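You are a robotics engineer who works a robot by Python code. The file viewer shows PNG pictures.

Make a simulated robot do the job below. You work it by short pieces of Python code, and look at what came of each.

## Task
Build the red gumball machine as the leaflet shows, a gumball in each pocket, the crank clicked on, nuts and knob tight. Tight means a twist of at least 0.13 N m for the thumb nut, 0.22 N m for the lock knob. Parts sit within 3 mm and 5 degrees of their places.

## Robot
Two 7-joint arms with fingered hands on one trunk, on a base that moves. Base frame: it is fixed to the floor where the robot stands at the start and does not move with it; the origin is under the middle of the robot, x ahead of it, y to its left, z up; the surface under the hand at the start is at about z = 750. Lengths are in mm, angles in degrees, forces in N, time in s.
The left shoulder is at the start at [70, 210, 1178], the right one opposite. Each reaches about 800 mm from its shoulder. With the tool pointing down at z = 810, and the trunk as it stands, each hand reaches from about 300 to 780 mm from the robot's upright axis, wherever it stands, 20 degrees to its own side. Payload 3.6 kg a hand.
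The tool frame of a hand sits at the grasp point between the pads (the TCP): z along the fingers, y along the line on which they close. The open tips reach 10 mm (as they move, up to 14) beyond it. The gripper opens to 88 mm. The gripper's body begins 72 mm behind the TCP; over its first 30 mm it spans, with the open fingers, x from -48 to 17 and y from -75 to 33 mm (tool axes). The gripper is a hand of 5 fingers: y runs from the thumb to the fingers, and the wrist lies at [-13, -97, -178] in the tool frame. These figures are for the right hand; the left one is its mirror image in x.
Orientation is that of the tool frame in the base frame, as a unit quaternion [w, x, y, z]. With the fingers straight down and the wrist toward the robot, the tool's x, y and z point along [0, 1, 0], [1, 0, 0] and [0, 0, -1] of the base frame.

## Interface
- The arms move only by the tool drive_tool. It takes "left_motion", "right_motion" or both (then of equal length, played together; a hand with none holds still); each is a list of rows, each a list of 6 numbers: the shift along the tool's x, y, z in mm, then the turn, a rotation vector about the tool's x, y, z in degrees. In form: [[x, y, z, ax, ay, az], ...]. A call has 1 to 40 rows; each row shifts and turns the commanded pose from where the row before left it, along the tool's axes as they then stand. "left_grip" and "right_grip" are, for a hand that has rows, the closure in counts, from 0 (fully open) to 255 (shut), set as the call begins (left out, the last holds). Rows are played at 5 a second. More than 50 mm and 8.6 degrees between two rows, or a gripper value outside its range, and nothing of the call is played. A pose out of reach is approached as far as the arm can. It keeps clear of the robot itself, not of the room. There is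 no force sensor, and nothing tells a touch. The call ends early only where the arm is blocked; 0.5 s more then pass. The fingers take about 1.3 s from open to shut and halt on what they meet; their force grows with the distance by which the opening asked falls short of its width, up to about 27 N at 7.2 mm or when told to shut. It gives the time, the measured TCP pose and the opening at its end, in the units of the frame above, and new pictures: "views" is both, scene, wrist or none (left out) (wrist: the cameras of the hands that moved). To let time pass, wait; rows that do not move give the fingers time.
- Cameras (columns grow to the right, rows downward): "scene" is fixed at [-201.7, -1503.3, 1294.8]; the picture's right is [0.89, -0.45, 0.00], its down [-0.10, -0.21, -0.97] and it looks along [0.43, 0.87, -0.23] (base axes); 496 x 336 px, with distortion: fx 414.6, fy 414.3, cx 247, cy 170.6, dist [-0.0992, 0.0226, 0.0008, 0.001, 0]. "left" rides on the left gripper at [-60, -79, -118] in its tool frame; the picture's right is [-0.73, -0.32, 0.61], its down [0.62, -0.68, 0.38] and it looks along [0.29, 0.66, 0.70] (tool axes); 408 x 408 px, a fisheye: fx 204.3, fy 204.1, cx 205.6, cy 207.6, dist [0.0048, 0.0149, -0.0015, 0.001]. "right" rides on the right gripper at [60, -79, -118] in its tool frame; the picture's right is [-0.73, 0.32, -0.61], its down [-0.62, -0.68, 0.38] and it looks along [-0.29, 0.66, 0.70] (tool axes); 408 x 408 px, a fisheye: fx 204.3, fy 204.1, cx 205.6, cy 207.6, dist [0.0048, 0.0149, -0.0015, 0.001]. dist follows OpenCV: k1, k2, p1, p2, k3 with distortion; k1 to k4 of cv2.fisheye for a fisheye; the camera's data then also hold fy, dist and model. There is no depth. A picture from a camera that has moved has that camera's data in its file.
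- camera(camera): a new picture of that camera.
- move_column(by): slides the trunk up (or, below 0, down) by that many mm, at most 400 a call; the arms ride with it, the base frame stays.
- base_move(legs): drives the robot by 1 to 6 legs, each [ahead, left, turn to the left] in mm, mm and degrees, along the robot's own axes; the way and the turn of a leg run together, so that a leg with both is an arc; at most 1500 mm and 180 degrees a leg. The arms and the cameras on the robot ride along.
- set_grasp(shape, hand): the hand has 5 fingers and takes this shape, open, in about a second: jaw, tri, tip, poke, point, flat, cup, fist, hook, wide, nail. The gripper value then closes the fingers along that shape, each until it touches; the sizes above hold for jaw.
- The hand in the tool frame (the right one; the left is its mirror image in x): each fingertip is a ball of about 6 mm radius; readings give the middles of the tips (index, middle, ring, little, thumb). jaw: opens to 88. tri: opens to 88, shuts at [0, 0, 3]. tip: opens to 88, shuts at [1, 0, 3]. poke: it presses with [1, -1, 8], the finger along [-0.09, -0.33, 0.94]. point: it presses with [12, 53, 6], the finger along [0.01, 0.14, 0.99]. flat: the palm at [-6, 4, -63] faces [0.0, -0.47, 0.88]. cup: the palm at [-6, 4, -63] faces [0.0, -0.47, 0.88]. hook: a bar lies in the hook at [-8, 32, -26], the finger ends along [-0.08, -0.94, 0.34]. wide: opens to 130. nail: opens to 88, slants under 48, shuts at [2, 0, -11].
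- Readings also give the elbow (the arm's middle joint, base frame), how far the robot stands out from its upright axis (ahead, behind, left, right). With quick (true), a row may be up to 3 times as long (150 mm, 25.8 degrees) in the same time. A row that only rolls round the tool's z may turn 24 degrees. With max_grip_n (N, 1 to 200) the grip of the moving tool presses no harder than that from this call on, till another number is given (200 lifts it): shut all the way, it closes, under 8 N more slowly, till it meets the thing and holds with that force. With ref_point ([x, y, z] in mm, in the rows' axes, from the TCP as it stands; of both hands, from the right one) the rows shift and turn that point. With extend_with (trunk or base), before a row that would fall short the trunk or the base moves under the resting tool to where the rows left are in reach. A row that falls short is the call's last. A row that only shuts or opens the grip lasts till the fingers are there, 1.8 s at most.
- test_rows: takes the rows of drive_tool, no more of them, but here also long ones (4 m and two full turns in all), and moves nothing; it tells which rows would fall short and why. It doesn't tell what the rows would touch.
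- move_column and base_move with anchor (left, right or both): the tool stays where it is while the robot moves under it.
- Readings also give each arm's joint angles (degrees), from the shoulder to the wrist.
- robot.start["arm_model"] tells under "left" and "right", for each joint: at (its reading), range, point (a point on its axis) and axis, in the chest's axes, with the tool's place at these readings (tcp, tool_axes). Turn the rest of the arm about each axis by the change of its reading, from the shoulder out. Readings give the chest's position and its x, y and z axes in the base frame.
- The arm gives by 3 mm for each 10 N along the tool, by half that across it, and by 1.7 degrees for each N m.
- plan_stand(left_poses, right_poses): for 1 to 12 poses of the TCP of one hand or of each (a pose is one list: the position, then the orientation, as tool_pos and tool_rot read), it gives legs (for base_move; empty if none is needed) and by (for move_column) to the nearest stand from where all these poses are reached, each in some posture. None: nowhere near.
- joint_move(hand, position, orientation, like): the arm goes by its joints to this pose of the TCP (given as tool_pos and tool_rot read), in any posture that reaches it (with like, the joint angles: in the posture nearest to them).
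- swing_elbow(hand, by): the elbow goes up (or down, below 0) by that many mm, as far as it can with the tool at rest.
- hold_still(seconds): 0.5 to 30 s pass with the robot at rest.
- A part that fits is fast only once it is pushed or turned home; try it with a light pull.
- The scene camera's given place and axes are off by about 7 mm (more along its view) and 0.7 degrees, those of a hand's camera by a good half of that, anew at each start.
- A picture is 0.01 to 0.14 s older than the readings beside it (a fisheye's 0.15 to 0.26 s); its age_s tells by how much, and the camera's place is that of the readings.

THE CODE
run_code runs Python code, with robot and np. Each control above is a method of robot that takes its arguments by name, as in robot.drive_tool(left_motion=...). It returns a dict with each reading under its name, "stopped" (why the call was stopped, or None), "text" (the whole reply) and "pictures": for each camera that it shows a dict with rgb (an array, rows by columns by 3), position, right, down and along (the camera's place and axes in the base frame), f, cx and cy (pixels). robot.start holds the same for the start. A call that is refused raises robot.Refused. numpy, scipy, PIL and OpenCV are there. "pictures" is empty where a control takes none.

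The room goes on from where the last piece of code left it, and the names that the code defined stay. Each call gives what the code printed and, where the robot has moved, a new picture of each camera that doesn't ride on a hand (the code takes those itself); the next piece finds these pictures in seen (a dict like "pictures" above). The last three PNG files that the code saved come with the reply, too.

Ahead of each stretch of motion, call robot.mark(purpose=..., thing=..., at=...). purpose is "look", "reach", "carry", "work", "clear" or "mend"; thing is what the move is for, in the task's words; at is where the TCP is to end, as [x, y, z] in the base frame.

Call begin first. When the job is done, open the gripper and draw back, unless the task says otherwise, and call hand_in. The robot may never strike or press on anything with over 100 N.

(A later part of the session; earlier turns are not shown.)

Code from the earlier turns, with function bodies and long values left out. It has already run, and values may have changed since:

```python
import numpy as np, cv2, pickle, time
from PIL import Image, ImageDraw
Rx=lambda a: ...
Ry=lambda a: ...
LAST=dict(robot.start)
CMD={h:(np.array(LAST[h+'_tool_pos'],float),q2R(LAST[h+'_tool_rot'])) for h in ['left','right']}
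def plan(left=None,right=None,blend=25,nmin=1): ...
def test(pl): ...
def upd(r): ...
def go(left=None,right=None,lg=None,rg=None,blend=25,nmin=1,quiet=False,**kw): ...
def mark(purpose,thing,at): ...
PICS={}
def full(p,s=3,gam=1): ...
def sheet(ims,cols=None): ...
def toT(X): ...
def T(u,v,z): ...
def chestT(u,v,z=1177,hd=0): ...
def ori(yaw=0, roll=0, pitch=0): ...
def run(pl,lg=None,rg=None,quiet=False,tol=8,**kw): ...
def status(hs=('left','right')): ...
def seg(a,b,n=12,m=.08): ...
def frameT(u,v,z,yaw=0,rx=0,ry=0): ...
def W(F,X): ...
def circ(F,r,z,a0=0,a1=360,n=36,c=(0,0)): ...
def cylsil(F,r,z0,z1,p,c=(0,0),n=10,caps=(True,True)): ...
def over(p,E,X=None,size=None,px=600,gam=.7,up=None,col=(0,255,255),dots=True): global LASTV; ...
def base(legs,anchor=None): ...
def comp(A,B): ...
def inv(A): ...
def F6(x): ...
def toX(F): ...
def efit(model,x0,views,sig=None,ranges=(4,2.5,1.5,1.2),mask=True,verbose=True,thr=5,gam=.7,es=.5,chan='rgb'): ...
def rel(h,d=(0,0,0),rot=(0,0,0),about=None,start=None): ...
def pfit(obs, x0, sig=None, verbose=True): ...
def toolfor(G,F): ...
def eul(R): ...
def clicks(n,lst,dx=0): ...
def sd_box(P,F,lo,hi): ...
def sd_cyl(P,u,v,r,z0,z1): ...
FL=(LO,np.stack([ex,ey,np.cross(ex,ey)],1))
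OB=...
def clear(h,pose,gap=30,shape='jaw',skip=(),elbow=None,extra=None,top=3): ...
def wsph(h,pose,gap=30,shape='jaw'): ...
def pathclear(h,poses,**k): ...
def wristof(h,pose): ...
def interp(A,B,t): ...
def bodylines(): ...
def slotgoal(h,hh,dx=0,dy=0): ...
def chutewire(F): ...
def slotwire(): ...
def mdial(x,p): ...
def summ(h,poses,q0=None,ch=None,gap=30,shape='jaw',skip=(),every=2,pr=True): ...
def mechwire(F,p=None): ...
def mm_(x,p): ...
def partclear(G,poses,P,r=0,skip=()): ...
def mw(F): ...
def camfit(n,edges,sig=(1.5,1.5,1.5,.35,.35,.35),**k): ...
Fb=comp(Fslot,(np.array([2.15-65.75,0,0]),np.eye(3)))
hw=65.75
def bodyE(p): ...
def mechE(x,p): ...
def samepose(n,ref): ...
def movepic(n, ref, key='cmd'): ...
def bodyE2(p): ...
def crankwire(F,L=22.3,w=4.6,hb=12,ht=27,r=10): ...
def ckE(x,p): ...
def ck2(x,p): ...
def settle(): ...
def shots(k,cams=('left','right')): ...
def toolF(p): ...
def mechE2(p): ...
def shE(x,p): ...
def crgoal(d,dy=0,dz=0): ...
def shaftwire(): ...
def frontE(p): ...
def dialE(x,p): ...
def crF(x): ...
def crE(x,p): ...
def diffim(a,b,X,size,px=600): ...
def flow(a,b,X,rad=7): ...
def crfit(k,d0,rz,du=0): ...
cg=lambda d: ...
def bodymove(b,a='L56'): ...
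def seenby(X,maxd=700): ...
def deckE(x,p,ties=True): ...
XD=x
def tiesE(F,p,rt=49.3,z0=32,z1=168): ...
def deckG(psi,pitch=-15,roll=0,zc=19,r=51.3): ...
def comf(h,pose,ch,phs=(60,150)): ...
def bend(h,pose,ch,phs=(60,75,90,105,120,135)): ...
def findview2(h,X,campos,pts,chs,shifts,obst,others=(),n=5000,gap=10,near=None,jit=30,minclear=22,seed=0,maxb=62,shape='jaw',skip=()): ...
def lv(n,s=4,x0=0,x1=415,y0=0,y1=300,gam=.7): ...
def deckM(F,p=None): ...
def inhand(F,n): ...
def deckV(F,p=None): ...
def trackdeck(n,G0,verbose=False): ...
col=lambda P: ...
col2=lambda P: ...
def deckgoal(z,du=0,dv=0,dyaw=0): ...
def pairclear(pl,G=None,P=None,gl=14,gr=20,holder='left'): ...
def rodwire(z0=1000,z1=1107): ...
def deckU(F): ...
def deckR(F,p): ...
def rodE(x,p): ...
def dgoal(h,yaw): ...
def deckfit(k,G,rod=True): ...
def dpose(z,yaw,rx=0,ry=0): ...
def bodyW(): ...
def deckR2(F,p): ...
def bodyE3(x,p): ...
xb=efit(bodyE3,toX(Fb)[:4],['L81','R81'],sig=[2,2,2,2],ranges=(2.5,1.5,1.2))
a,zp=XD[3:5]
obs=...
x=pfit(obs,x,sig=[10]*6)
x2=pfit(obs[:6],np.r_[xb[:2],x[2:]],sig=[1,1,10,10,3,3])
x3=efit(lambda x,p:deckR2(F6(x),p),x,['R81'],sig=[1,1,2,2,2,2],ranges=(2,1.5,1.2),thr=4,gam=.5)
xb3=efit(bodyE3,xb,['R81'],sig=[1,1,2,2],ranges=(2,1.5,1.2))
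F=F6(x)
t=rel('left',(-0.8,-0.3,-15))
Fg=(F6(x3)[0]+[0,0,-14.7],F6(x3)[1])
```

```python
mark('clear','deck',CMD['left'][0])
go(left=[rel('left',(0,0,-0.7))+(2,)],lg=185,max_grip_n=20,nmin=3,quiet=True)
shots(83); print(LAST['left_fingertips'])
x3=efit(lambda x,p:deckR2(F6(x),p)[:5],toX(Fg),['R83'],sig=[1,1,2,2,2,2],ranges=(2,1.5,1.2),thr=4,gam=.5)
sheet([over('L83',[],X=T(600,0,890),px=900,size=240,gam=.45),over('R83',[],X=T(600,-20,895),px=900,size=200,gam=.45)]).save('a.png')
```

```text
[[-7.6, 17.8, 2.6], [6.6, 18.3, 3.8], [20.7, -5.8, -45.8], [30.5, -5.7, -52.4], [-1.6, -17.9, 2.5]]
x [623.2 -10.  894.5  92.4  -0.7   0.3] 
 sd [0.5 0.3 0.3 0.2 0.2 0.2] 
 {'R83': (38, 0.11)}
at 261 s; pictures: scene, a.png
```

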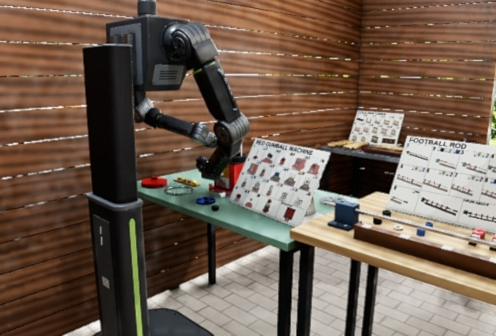

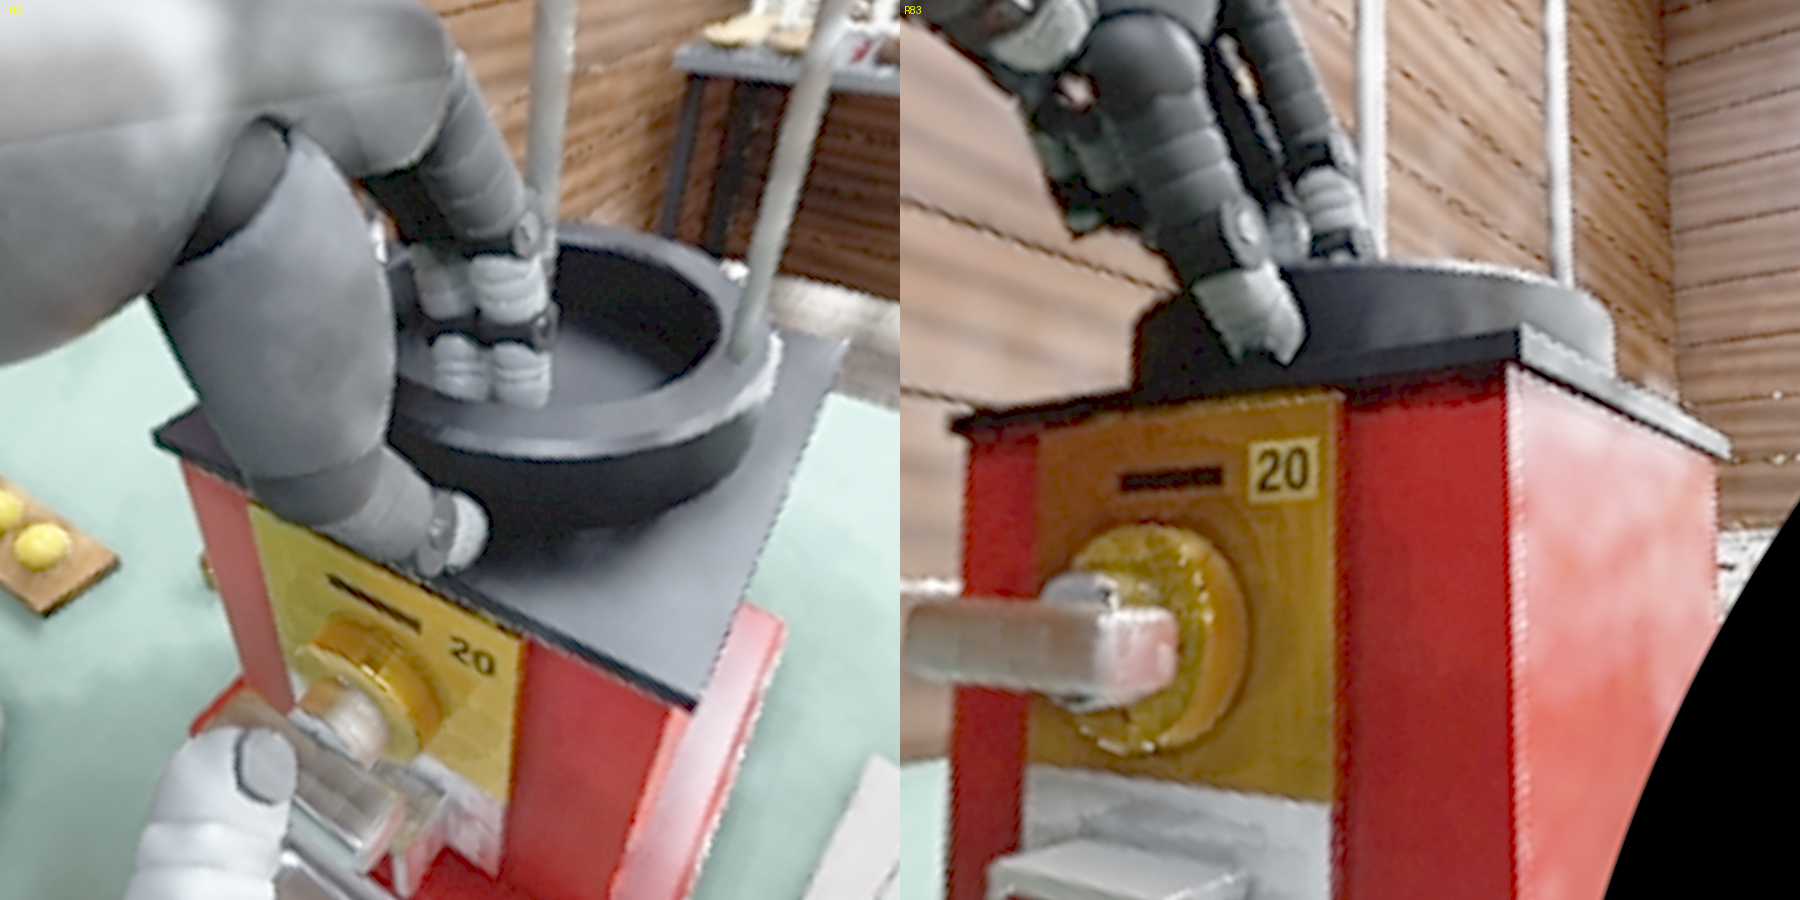

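```python
FDK=frameT(621.7,-9.6,894.2,92.4)
OB['deck']=lambda P:np.minimum(sd_box(P,FDK,[-70,-70,5],[70,70,9.8]),np.maximum(sd_cyl(P,621.7,-9.6,58.2,900,926.3),44.5-np.hypot(toT(P)[:,0]-621.7,toT(P)[:,1]+9.6)))
tA=toT(W(FDK,[49.3,0,0])); tB=toT(W(FDK,[-49.3,0,0])); print(tA,tB)
OB['ties']=lambda P:np.minimum(sd_cyl(P,tA[0],tA[1],2.6,920,1064),sd_cyl(P,tB[0],tB[1],2.6,920,1064))
Xw=T(420,-39,762); c=seenby(Xw,420)
sheet([over(n,[],X=Xw,px=460,size=120,gam=.6) for n in c[:12]],4).save('a.png')
```

```text
[619.6  39.7 894.2] [623.8 -58.9 894.2]
[(80, 'R61'), (81, 'R56'), (91, 'R55'), (104, 'L38'), (297, 'L29'), (299, 'R31'), (306, 'L28'), (324, 'R25'), (339, 'L27'), (387, 'R67'), (388, 'L22'), (415, 'R0')]
at 261 s; pictures: a.png
```

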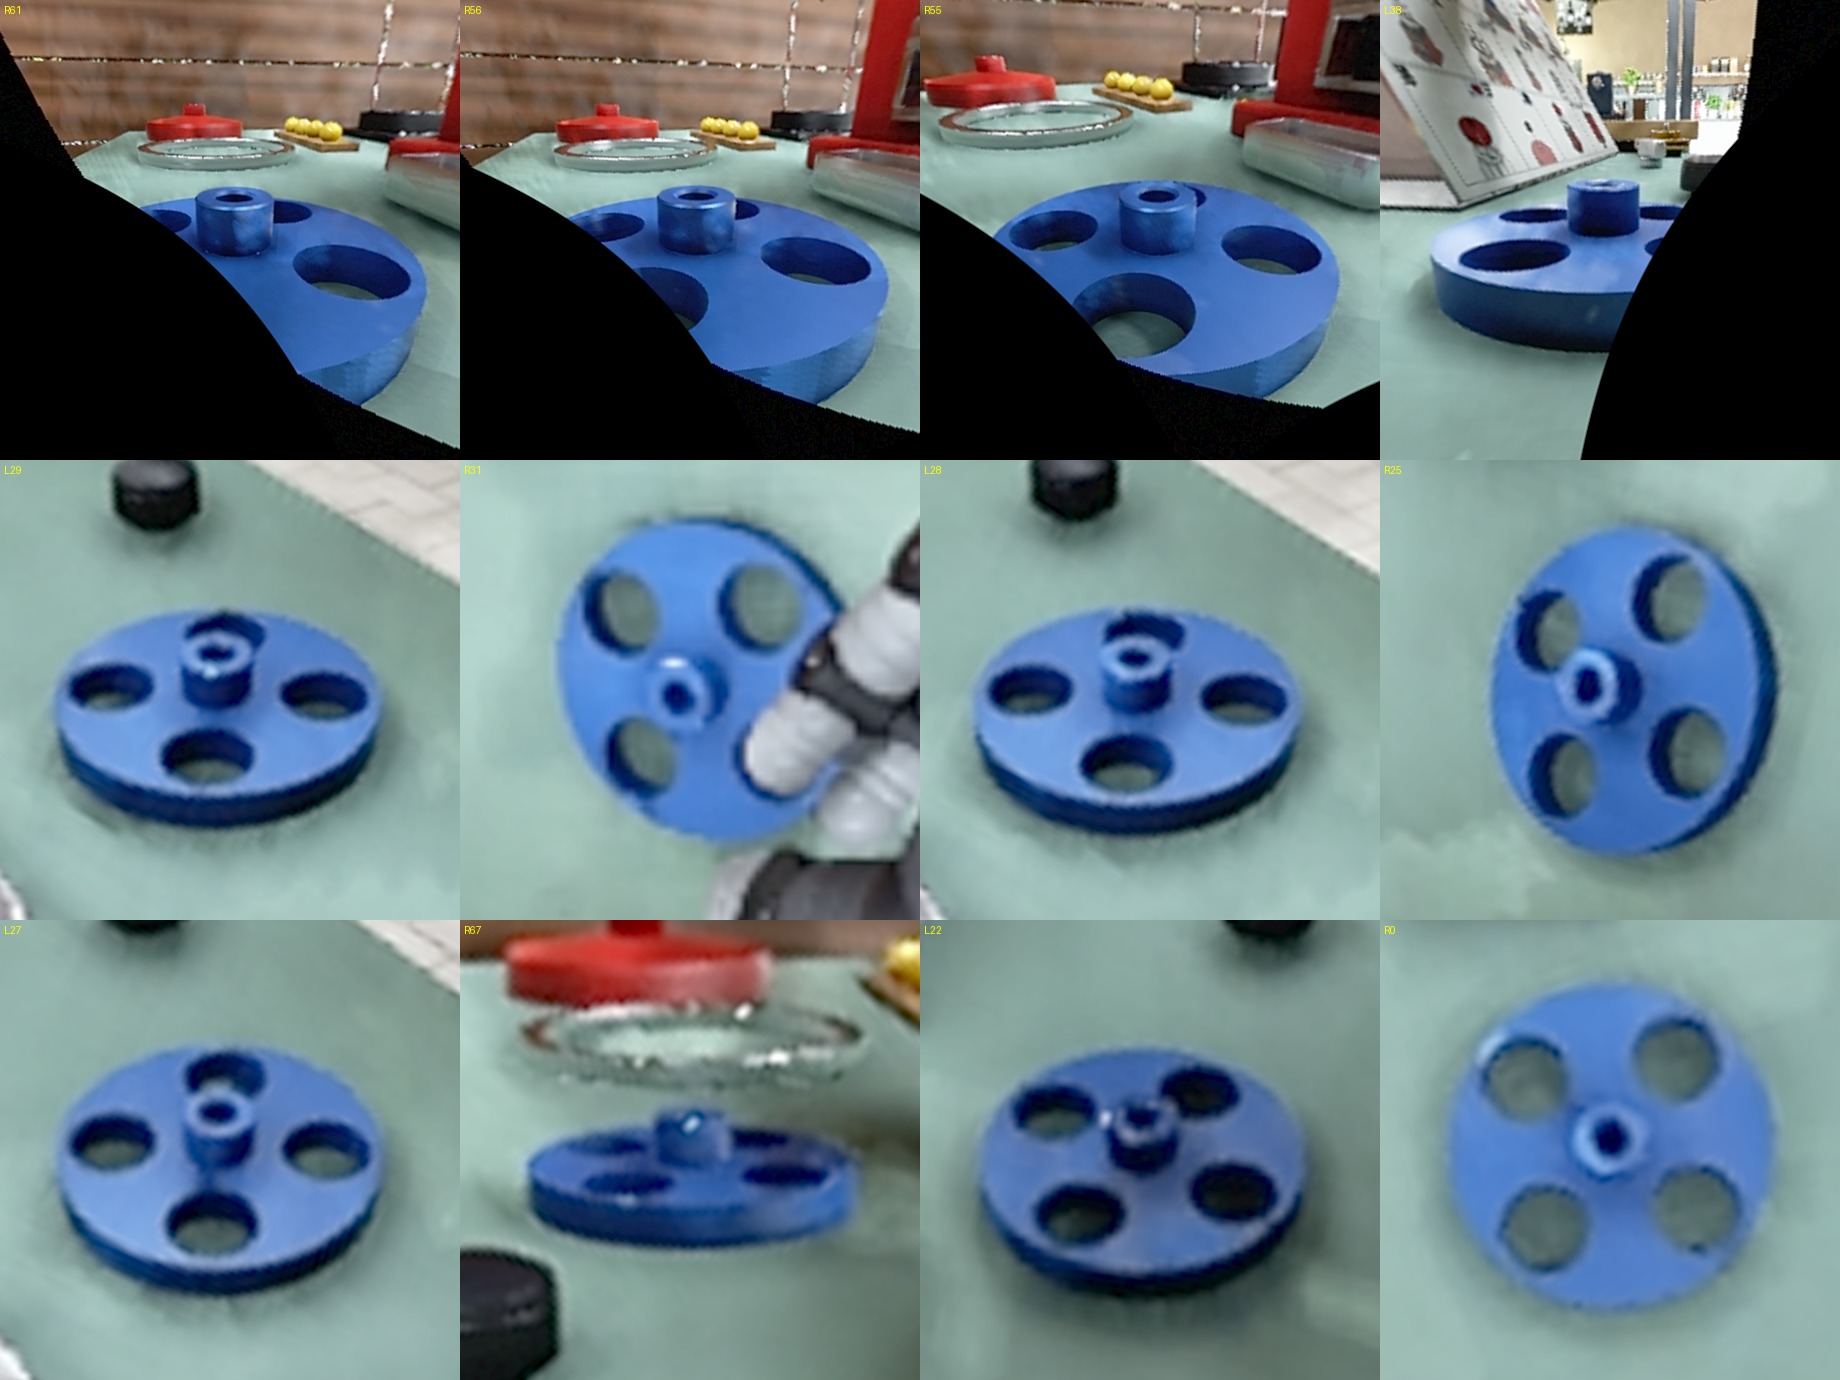

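```python
def wheelM(F,d,p):
    R,h,rp,rr,rh,hh=d
    E=[circ(F,R,h,n=40)]+[circ(F,rp,h,n=16,c=(rr*np.cos(t),rr*np.sin(t))) for t in np.radians([45,135,225,315])]+[circ(F,rh,hh,n=16),circ(F,4.7,hh,n=10)]
    return E+cylsil(F,R,0,h,p,n=3,caps=(True,False))+cylsil(F,rh,h,hh,p,n=6,caps=(False,False))
vs=['R55','L38','L29','R25','L27','R0','R61']
x=efit(lambda x,p:wheelM(frameT(x[0],x[1],751+x[9],x[2]),x[3:9],p),[421,-40,8,42.5,10,11.5,28.5,9.5,23,0],vs,sig=[2,2,5,1,2,1,1,1,2,1],ranges=(3,2,1.5,1.2))
XW=x; FW0=frameT(x[0],x[1],751+x[9],x[2])
sheet([over(n,wheelM(FW0,x[3:9],PICS[n]),X=Xw,px=460,size=120,gam=.6) for n in vs],4).save('a.png')
def side(n,h,tool,X,size=170,px=600):
    E=[W(tool,seg((x,y,-120),(x,y,10),14,0)) for x,y in ((0,0),)]+[W(tool,seg((-50,0,0),(50,0,0),11,0)),W(tool,seg((0,-50,0),(0,50,0),11,0))]
    return over(n,E,X=W(tool,X),px=px,size=size,gam=.5)
sheet([side('L66','right',PICS['R66']['toolb'],[-15,0,-35]),side('R78','left',PICS['L78']['toolb'],[15,0,-35]),side('R40','left',PICS['L40']['toolb'],[15,0,-35])],3).save('b.png')
```

```text
x [421.5 -41.3   6.9  42.   11.3  11.3  28.5   8.8  23.3  -0.8] 
 sd [0.  0.  0.1 0.1 0.1 0.  0.1 0.  0.1 0.1] 
 {'R55': (91, 0.53), 'L38': (99, 0.38), 'L29': (153, 0.4), 'R25': (147, 0.67), 'L27': (159, 0.36), 'R0': (145, 0.54), 'R61': (44, 0.19)}
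at 261 s; pictures: a.png, b.png
```

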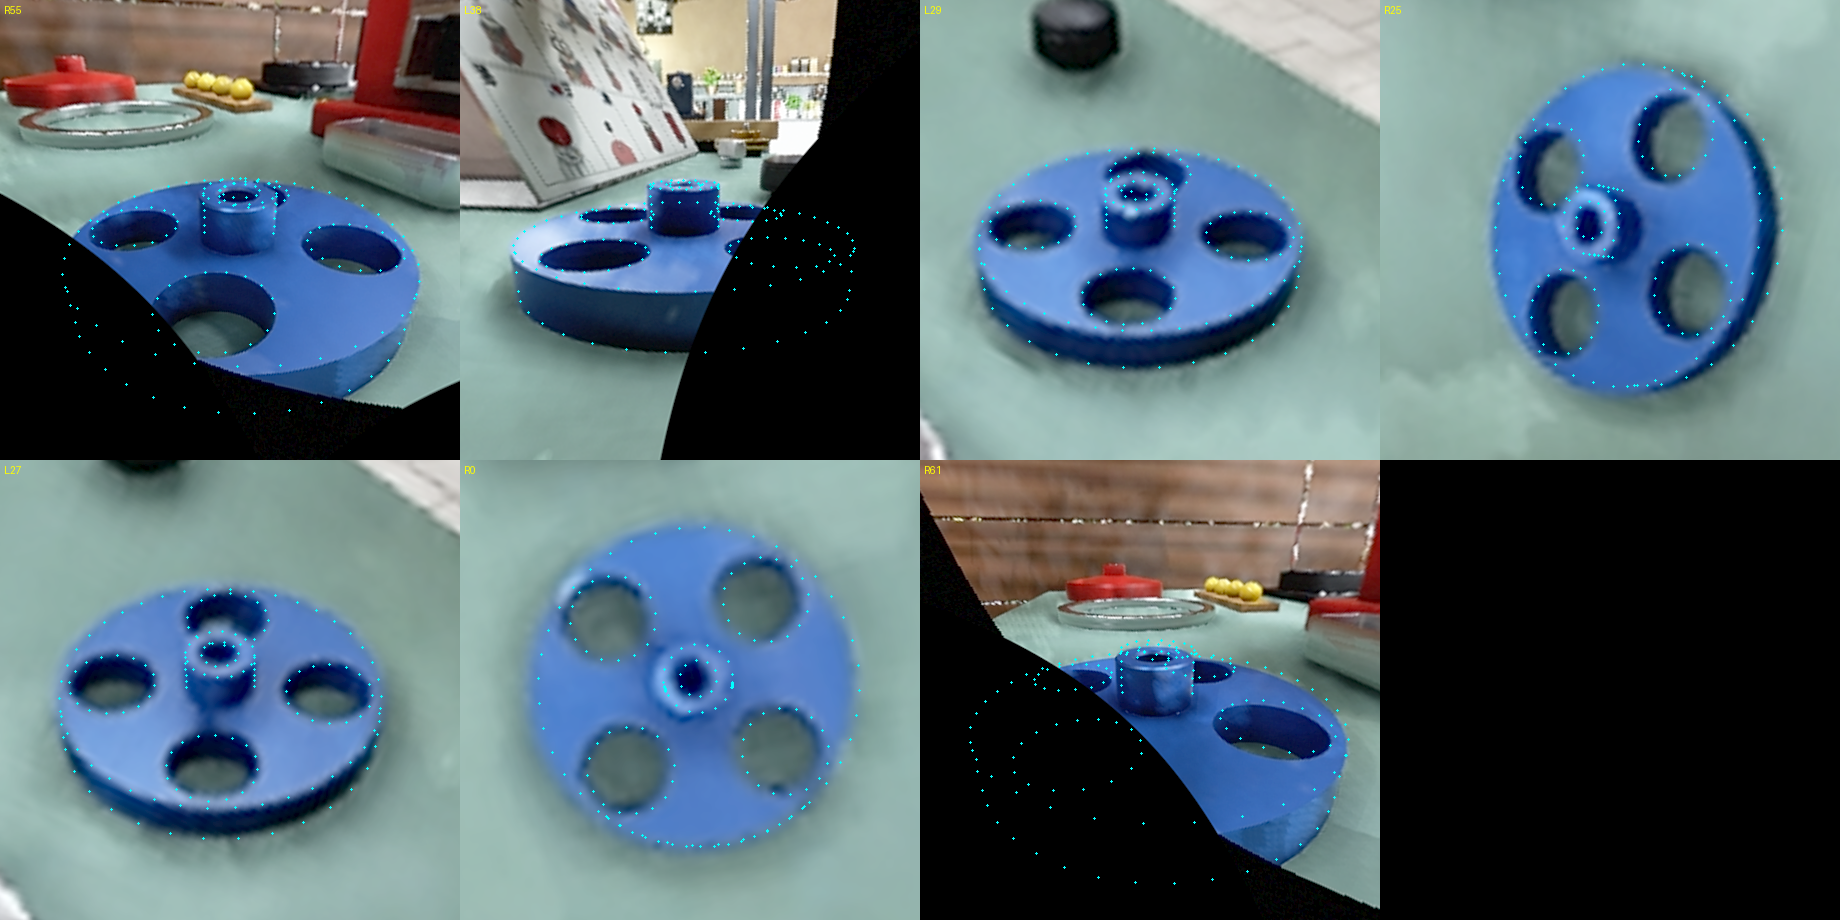

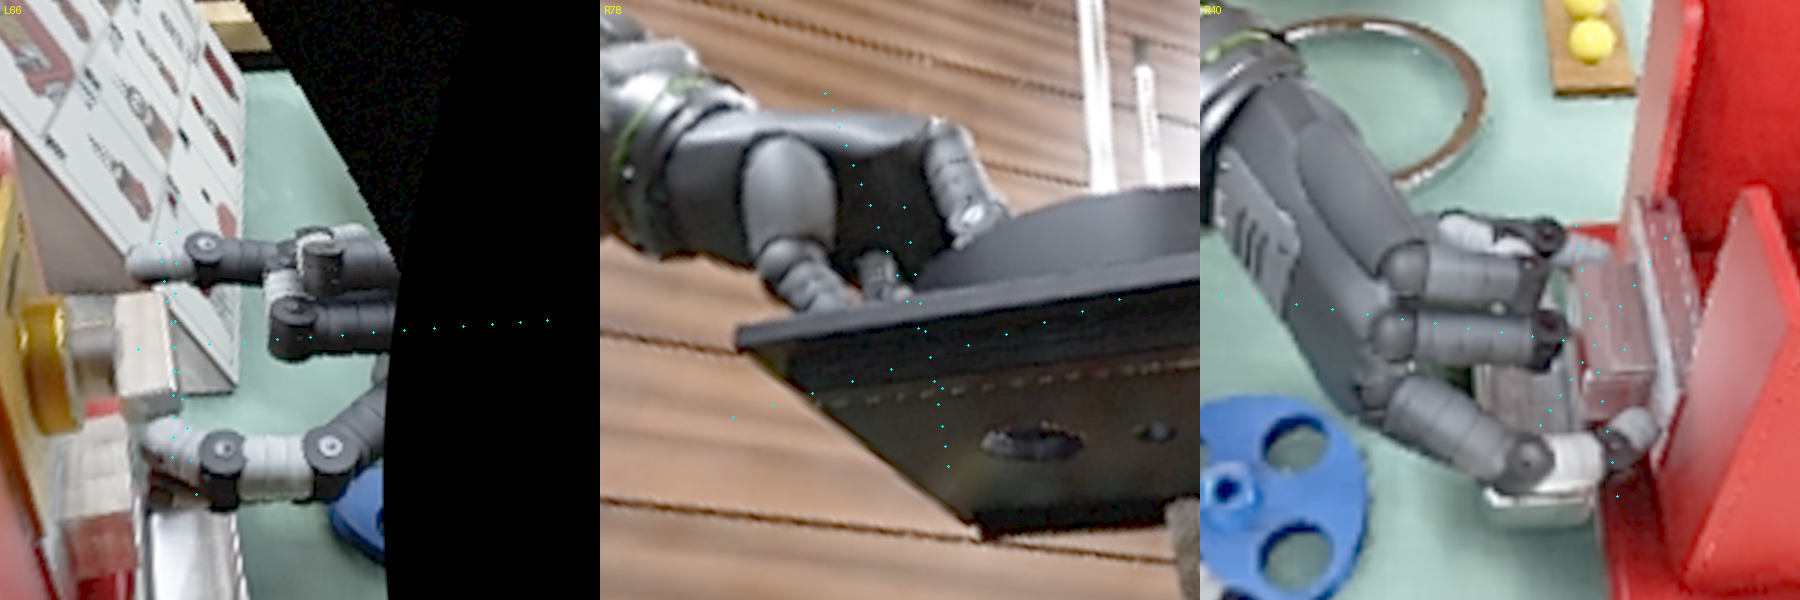

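```python
def hand_spheres(h,gap=30,shape='jaw'):
    g=gap/2+6; S=[]
    for i,x in enumerate((5,-9,-23,-36)):
        dz=-12 if i==3 else 0
        if shape=='tri' and i<2: x=(7,-7)[i]
        if shape in('tip','nail') and i==0: x=2
        if (shape=='tri' and i>=2) or (shape in('tip','nail') and i>=1): S+=[(x,-5,-48,7),(x,2,-32+dz*.6,7),(x,20,-27+dz*.6,8),(x,23,-42,8),(x,25,-57,10)]
        else: S+=[(x,g,2+dz,6.5),(x,g*.85+10,-7+dz,7.5),(x,g*.45+23,-25+dz*.5,8),(x,g*.2+24,-42,8),(x,25,-57,10)]
    for x in (5,-15,-33): S+=[(x,12,-72,14),(x,-10,-85,15),(x,-30,-100,16)]
    S+=[(2,-22-g*.1,-58,18),(0,-g,2,6.5),(0,-g*.85-6,-10,8),(0,-g*.55-17,-30,10),(-13,-57,-125,42),(-13,-77,-151,45),(-13,-97,-178,61),(62,-85,-125,20),(40,-85,-140,12)]
    S=np.array(S,float)
    if h=='left': S[:,0]*=-1
    return S
def hubpose(u,v,zc,yaw,roll,pitch=0):
    R=ori(yaw,0,0)@Rx(pitch)@Ry(roll); return (T(u,v,zc)-R@np.array([0.5,0,3.]),R)
print(toT(wristof('right',hubpose(0,0,0,0,26))))
pw=hubpose(421.5,-41.3,751+17.6,0,26); GW=comp(inv(pw),FW0)
def wheelgoal(z,dy=0,du=0,dv=0): return frameT(621.9+du,-9.6+dv,z,92.4+dy)
top=toolfor(GW,wheelgoal(1118)); bot=toolfor(GW,wheelgoal(904)); print(eul(bot[1]),toT(wristof('right',bot)))
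for u,z in ((165,1393),(165,1300),(190,1393),(140,1250)): print(u,z,[bend('right',q,chestT(u,-93,z)) for q in (pw,top,bot)])
print(pathclear('right',[toolfor(GW,wheelgoal(z)) for z in range(904,1120,10)],gap=26,shape='tip'))
print(clear('right',pw,30,'tip',skip=('wheel',),top=4))
```

```text
[-96.9 -91.  156.8]
[85.5 26.   0. ] [ 705.1 -113.3 1079.2]
165 1393 [(45, 506), (55, 518), (199, 598)]
165 1300 [(58, 422), (60, 509), (53, 555)]
190 1393 [(50, 502), (50, 496), (53, 578)]
140 1250 [(60, 385), (69, 534), (59, 559)]
[((5, 0), 'deck'), ((8, 0), 'rod'), ((11, 0), 'ties'), ((16, 0), 'body'), ((31, 0), 'leaf')]
[(12, 'table'), (47, 'base'), (50, 'leaf'), (52, 'knob')]
at 261 s; pictures: none, as the robot has not moved
```

```python
chC=chestT(185,-94,1393)
ptsv=np.vstack([circ(wheelgoal(1120),42,0,n=8),circ(wheelgoal(1120),9,23,n=4),T(621,-9,1070)[None]])
sw=[wsph('right',toolfor(GW,wheelgoal(z)),18,'tip') for z in (1125,)]
col=lambda P:sd_cyl(P,621,-9,60,890,1200)
vl=findview2('left',T(621,-9,1110),T(500,60,1065),ptsv,[chC],[np.zeros(3),np.array([0,0,-70.])],[col],others=sw,n=7000,jit=50,maxb=65,minclear=20,near=(T(520,100,1000),ori(-30,0,-20)))
```

```text
43 tcp [ 632.   99. 1065.] eul [-11.  13. -44.] (26, 'obst') cam [ 484.   62. 1082.] px [246.  92.] [(326, array([76., 55., 34.]))]
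43 tcp [ 626.  104. 1061.] eul [-15.  13. -45.] (31, 'obst') cam [ 475.   78. 1075.] px [242.  94.] [(332, array([69., 47., 23.]))]
44 tcp [ 669.   76. 1050.] eul [-20.  -3. -48.] (24, 'obst') cam [ 517.   69. 1074.] px [263.  91.] [(381, array([61., 39., 16.]))]
45 tcp [ 659.  101. 1067.] eul [-19.   4. -44.] (40, 'obst') cam [ 508.   88. 1095.] px [283.  91.] [(352, array([57., 35., 14.]))]
45 tcp [ 612.  104. 1028.] eul [ -9.   2. -46.] (39, 'obst') cam [ 464.   66. 1050.] px [241.  78.] [(355, array([77., 55., 31.]))]
at 261 s; pictures: none, as the robot has not moved
```

```python
DU=107
lv_=(vl[4][0]+T(-DU,0,0),vl[4][1]); prew=(pw[0]+T(-DU,0,32),pw[1])
l1=rel('left',(-2,0,26)); l2=(T(535,5,990),interp(l1,lv_,.3)[1])
r1=(T(400,-40,880),interp(CMD['right'],prew,.45)[1])
pl=plan(left=[l1+(12,),l2,lv_],right=[r1,prew]); test(pl)
summ('left',pl['left'],gap=23,shape='tri'); summ('right',pl['right'],gap=60,shape='tip'); print(pairclear(pl,gl=23,gr=70))
print(pathclear('left',[(lv_[0]+T(d,0,0),lv_[1]) for d in range(0,DU+10,10)],gap=23,shape='tri'))
print(pathclear('right',[(prew[0]+T(d,0,0),prew[1]) for d in range(0,DU+10,10)],gap=32,shape='tip'))
```

```text
24 rows: every row is in reach
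left fingertips at the last pose, as now bent (base frame): [[457.0, 262.0, 1039.0], [455.0, 277.0, 1039.0], [400.0, 281.0, 1056.0], [395.0, 289.0, 1061.0], [430.0, 266.0, 1014.0]]
right fingertips at the last pose, as now bent (base frame): [[343.0, 84.0, 803.0], [347.0, 71.0, 796.0], [317.0, 25.0, 835.0], [320.0, 14.0, 836.0], [272.0, 52.0, 801.0]]
left
[[  27.1   26.4  -75.2   91.4  -26.6  -65.4  109.8    0.   281.   226.3 1141.2]
 [  27.2   26.9  -74.7   93.2  -26.   -66.4  108.7    0.   280.8  229.  1142.4]
 [  27.2   27.4  -74.2   94.9  -25.4  -67.3  107.6    0.   280.6  231.4 1143.4]
 [  27.1   28.1  -73.8   96.8  -25.2  -68.1  106.7    0.   279.6  234.8 1144.4]
 [  25.9   31.5  -73.9  102.7  -28.   -69.6  104.9    0.3  271.   251.7 1148.6]
 [  24.6   35.5  -74.5  108.6  -31.7  -70.5  103.4    0.3  260.9  270.6 1154.9]
 [  23.9   39.9  -75.7  112.8  -35.9  -70.   103.1    0.   252.3  290.1 1164.6]
 [  23.2   44.2  -76.8  115.2  -40.5  -68.1  103.9    0.   243.8  308.5 1175.8]
 [  22.6   48.4  -77.8  116.7  -45.6  -65.9  105.5    0.   235.1  325.6 1188.3]
 [  21.9   52.6  -78.7  117.8  -51.2  -63.8  107.7    0.   226.3  341.4 1201.8]
 [  21.2   56.7  -79.5  118.4  -57.2  -61.8  110.4    0.   217.6  355.7 1216.2]
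 [  20.6   60.7  -80.2  118.5  -63.7  -60.2  113.8    0.   209.3  368.3 1231.3]
 [  20.5   61.6  -80.3  118.5  -65.3  -59.8  114.7    0.1  207.3  371.2 1235.1]]
[((1, 0), 'deck'), ((4, 0), 'body'), ((5, 0), 'mech'), ((19, 0), 'rod'), ((39, 0), 'crank')]
right
[[  20.8   16.7  -87.6   66.  -130.1  -39.4   49.6    0.2  252.7 -365.5 1110.8]
 [  15.7   16.1  -84.5   67.7 -124.6  -41.8   53.4    0.   228.9 -362.7 1102.2]
 [  10.9   15.6  -81.6   70.  -118.9  -43.7   57.3    0.   205.8 -360.  1096. ]
 [   6.3   15.1  -78.6   72.8 -112.9  -44.9   61.3    0.   183.5 -358.  1091.9]
 [   2.    14.9  -75.6   76.1 -106.6  -45.4   65.2    0.   162.3 -356.9 1089.6]
 [  -2.    14.6  -72.6   79.4  -99.8  -45.3   69.1    0.   142.5 -355.9 1088.9]
 [  -5.2   13.6  -69.7   81.3  -92.8  -44.8   73.5    0.   126.6 -351.1 1088.7]
 [  -8.2   12.8  -66.5   83.3  -85.2  -43.5   77.6    0.   112.4 -347.5 1089.3]
 [ -10.8   12.3  -63.3   85.1  -76.7  -41.6   81.4    0.   100.2 -345.6 1090.6]
 [ -12.9   12.1  -60.2   86.5  -67.2  -39.2   84.8    0.    90.6 -345.3 1092.1]
 [ -14.3   12.3  -57.3   87.2  -56.6  -36.4   87.9    0.    84.3 -347.  1093.5]
 [ -14.9   12.9  -55.2   87.   -45.1  -33.4   91.1    0.    82.  -351.  1094.5]
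 [ -15.    13.2  -54.8   86.8  -42.2  -32.6   92.     0.3   82.1 -352.3 1094.7]]
[((34, 23), 'wheel'), ((45, 23), 'table'), ((50, 2), 'knob'), ((54, 0), 'crank'), ((61, 0), 'mech')]
[(32, 999), (38, 999), (44, 999), (48, 999), (51, 999), (53, 999), (54, 999), (59, 999), (63, 999), (70, 999), (79, 999), (88, 999), (98, 999), (106, 999), (111, 999), (118, 999), (126, 999), (131, 999), (137, 999), (143, 999), (151, 999), (153, 999), (152, 999), (153, 999)]
[((45, 10), 'ties'), ((92, 10), 'rod'), ((99, 11), 'deck'), ((117, 9), 'body'), ((134, 5), 'mech')]
[((23, 8), 'wheel'), ((44, 1), 'table'), ((56, 11), 'base'), ((56, 11), 'crank'), ((58, 4), 'knob')]
at 261 s; pictures: scene
```

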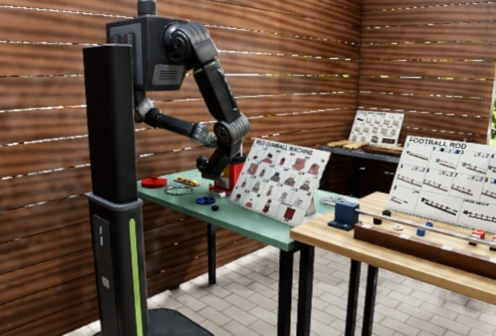

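```python
mark('reach','wheel',pw[0]+[0,0,32])
upd(robot.set_grasp(shape='tip',hand='right'))
run(pl,rg=160,max_grip_n=200)
base([[DU,0,0]])
shots(84); print(LAST['right_fingertips'])
x=efit(lambda x,p:wheelM(frameT(x[0],x[1],750.5,x[2]),XW[3:9],p),XW[:3],['R84'],sig=[3,3,3],ranges=(3,2,1.5,1.2))
FW0=frameT(x[0],x[1],750.5,x[2])
sheet([over('R84',wheelM(FW0,XW[3:9],PICS['R84']),X=Xw,px=900,size=150,gam=.6),full(PICS['L84'],2)]).save('a.png')
```

```text
left T [ 504.1  104.3 1028. ] errT [-0.5  0.2 -0.1] rerr [-0.4 -0.  -0.1] gap 22.5 
   q [18.6, 61.4, -78.5, 118.4, -66.1, -59.2, 114.8] elbowT [ 206.8  371.9 1233.5]
right T [313.3 -43.1 803. ] errT [-1.2 -0.1 -0.1] rerr [-0.   0.1 -0.2] gap 31.5 
   q [-16.0, 12.8, -53.7, 86.8, -42.7, -31.9, 91.3] elbowT [  79.5 -348.4 1096.5]
t 267.7 chestT [  76.2  -95.3 1394.1] stopped None
left T [ 614.5  104.7 1026.3] errT [0. 0. 0.] rerr [0. 0. 0.] gap 22.5 
   q [18.7, 61.4, -78.5, 118.4, -65.9, -59.2, 114.4] elbowT [ 310.6  369.9 1233. ]
right T [421.4 -43.4 801.6] errT [0. 0. 0.] rerr [0. 0. 0.] gap 31.5 
   q [-16.0, 12.8, -53.7, 86.8, -42.6, -31.9, 91.3] elbowT [ 187.1 -349.5 1098. ]
t 269.4 chestT [ 184.5  -93.1 1394.2] stopped None
[460.0, 267.0, 536.0, 328.0] [200.9, -28.5, 19.5]
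[[0.0, 21.4, 4.2], [-8.2, -2.3, -37.9], [-21.3, -5.7, -46.2], [-31.4, -7.4, -51.6], [-0.2, -23.0, 3.0]]
x [421.2 -39.9   7.3] 
 sd [0.2 0.1 0.5] 
 {'R84': (44, 0.27)}
at 270 s; pictures: scene, a.png
```

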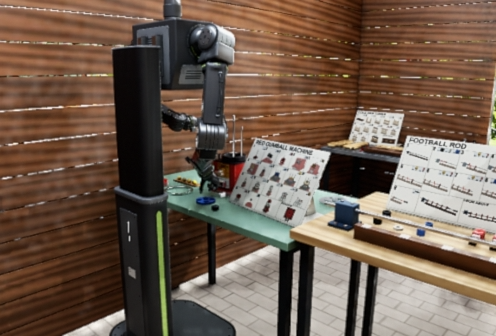

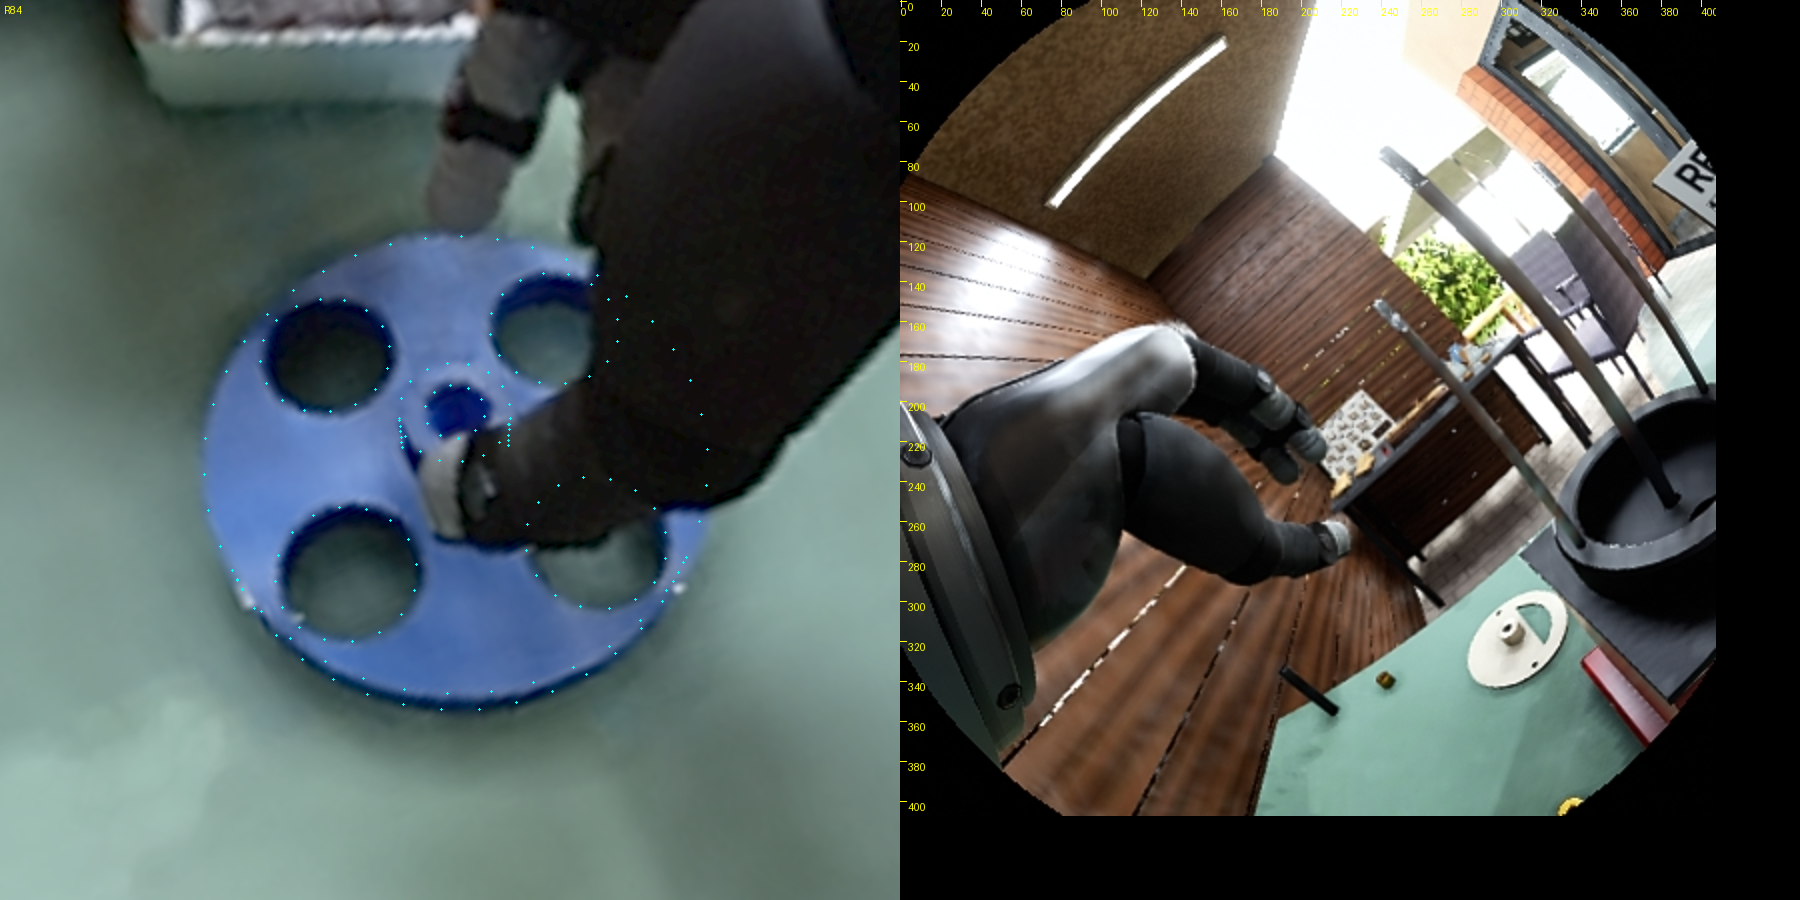

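```python
import inspect
status()
```

```text
left T [ 612.   104.7 1027.6] errT [-2.5  0.   1.3] rerr [ 0.1 -0.1 -0. ] gap 22.5 
   q [18.7, 61.5, -78.5, 118.4, -65.9, -59.2, 114.4] elbowT [ 310.6  369.9 1233. ]
right T [420.6 -43.6 802.7] errT [-0.8 -0.2  1.1] rerr [ 0.1 -0.1 -0. ] gap 31.5 
   q [-16.0, 12.8, -53.7, 86.8, -42.7, -31.9, 91.3] elbowT [ 187.1 -349.5 1098. ]
t 269.9 chestT [ 182.9  -94.5 1393.7] stopped None
at 270 s; pictures: none, as the robot has not moved
```

```python
print(list(PICS.keys())[-30:])
a=over('R84',wheelM(FW0,XW[3:9],PICS['R84']),px=700)
b=Image.fromarray(PICS['R84']['rgb']).resize((700,700),Image.LANCZOS)
sheet([a,b],'a.png') if 'name' in str(inspect.signature(sheet)) else None
```

```text
['L72_0', 'L72_1', 'L72_2', 'L72_3', 'L73_0', 'L73_1', 'L73_2', 'L73_3', 'L73_4', 'L73_5', 'L74', 'L75', 'L76_0', 'L76_1', 'L77', 'R77', 'L78', 'R78', 'L79', 'R79', 'L80', 'R80', 'L81', 'R81', 'L82', 'R82', 'L83', 'R83', 'L84', 'R84']
(ims, cols=None)
at 270 s; pictures: none, as the robot has not moved
```

```python
a=over('R84',wheelM(FW0,XW[3:9],PICS['R84']),px=800)
b=Image.fromarray(PICS['R84']['rgb']).resize((800,800),Image.LANCZOS)
sheet([a,b]).save('a.png')
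print([k for k in PICS if k[0] not in 'LR'])
print([ (k,round(float(np.linalg.norm(PICS[k]['position']-W(FL,[207,150,0]))))) for k in PICS if k[0] in 'LR' and np.linalg.norm(PICS[k]['position']-W(FL,[207,150,0]))<330])
```

```text
['S0', 'lf0', 'lf1', 'lf2', 'S1', 'S21', 'S40']
[('R1', 300), ('R3', 303), ('L11', 305), ('L12', 309), ('L13', 305), ('R15', 289), ('R16', 228), ('R17', 227), ('R18', 234), ('R19', 257), ('R25', 225), ('L25', 286), ('R26', 225), ('L26', 267), ('R27', 225), ('R28', 225), ('R29', 225), ('R30', 225), ('R31', 211), ('R35', 210), ('R36', 210), ('R37', 209), ('R38', 210), ('R39', 210), ('R40', 210), ('R41', 316), ('R42', 312), ('R43', 312), ('R44', 246), ('R45', 241), ('R46', 241), ('R47', 242), ('R48', 241), ('R49', 194), ('R50', 190), ('R51', 190), ('R52', 190), ('R53', 194), ('R54', 195), ('R55', 273), ('R56', 268), ('R57', 265), ('R58', 264), ('R59', 266), ('R60', 268), ('R61', 262), ('R62', 261), ('R63', 261), ('R64', 262), ('R65', 261), ('R66', 261), ('R67', 169), ('R78', 216), ('R79', 216), ('R80', 216), ('L81', 283), ('R81', 211), ('L82', 275), ('R82', 211), ('L83', 275), ('R83', 211)]
at 270 s; pictures: a.png
```

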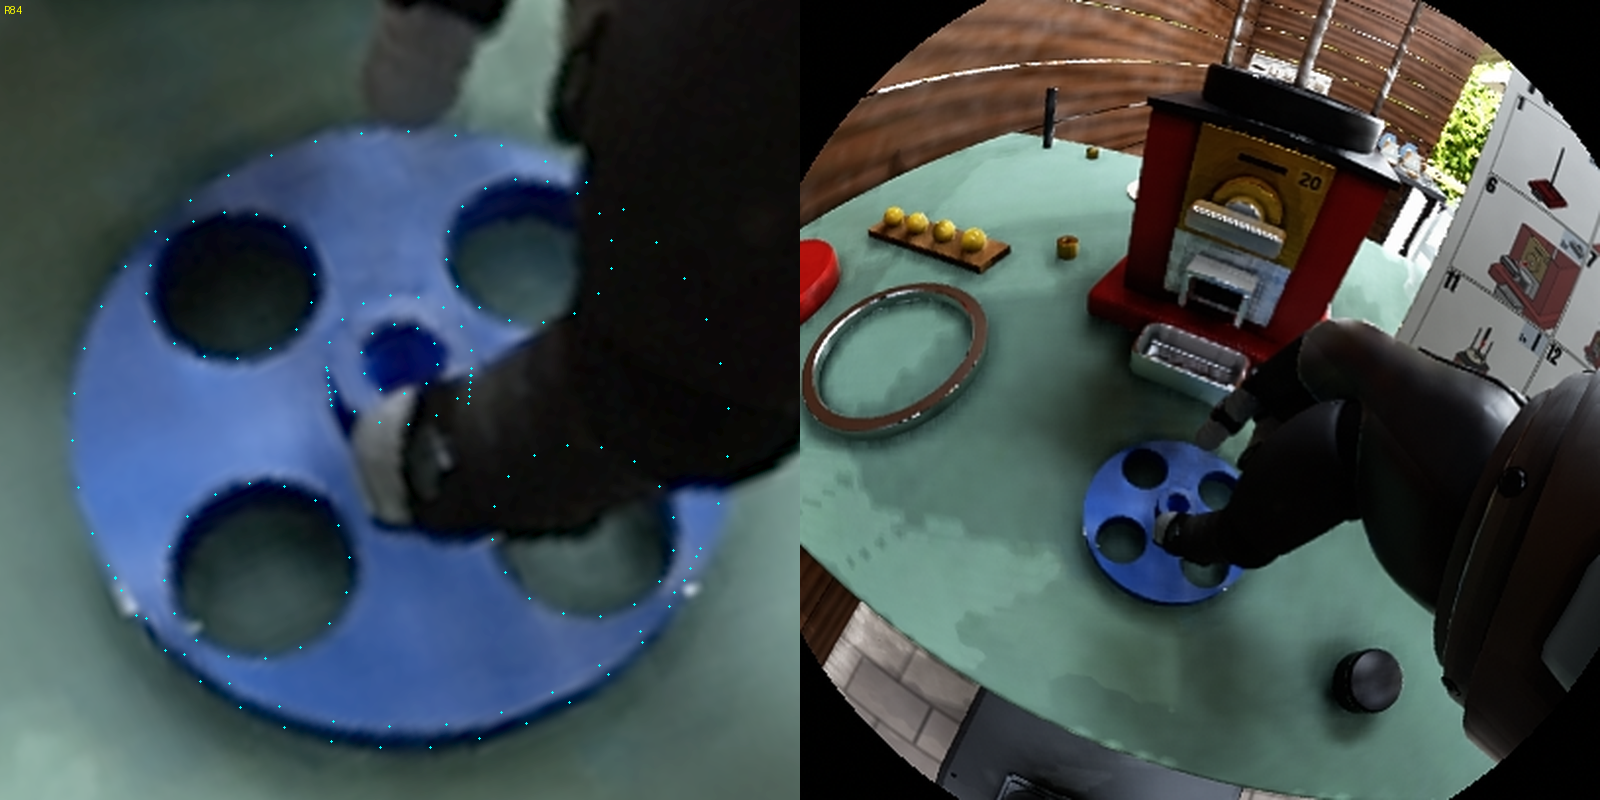

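```python
lv('R67',s=4).save('a.png'); lv('R53',s=4).save('b.png')
```

```text
at 270 s; pictures: a.png, b.png
```

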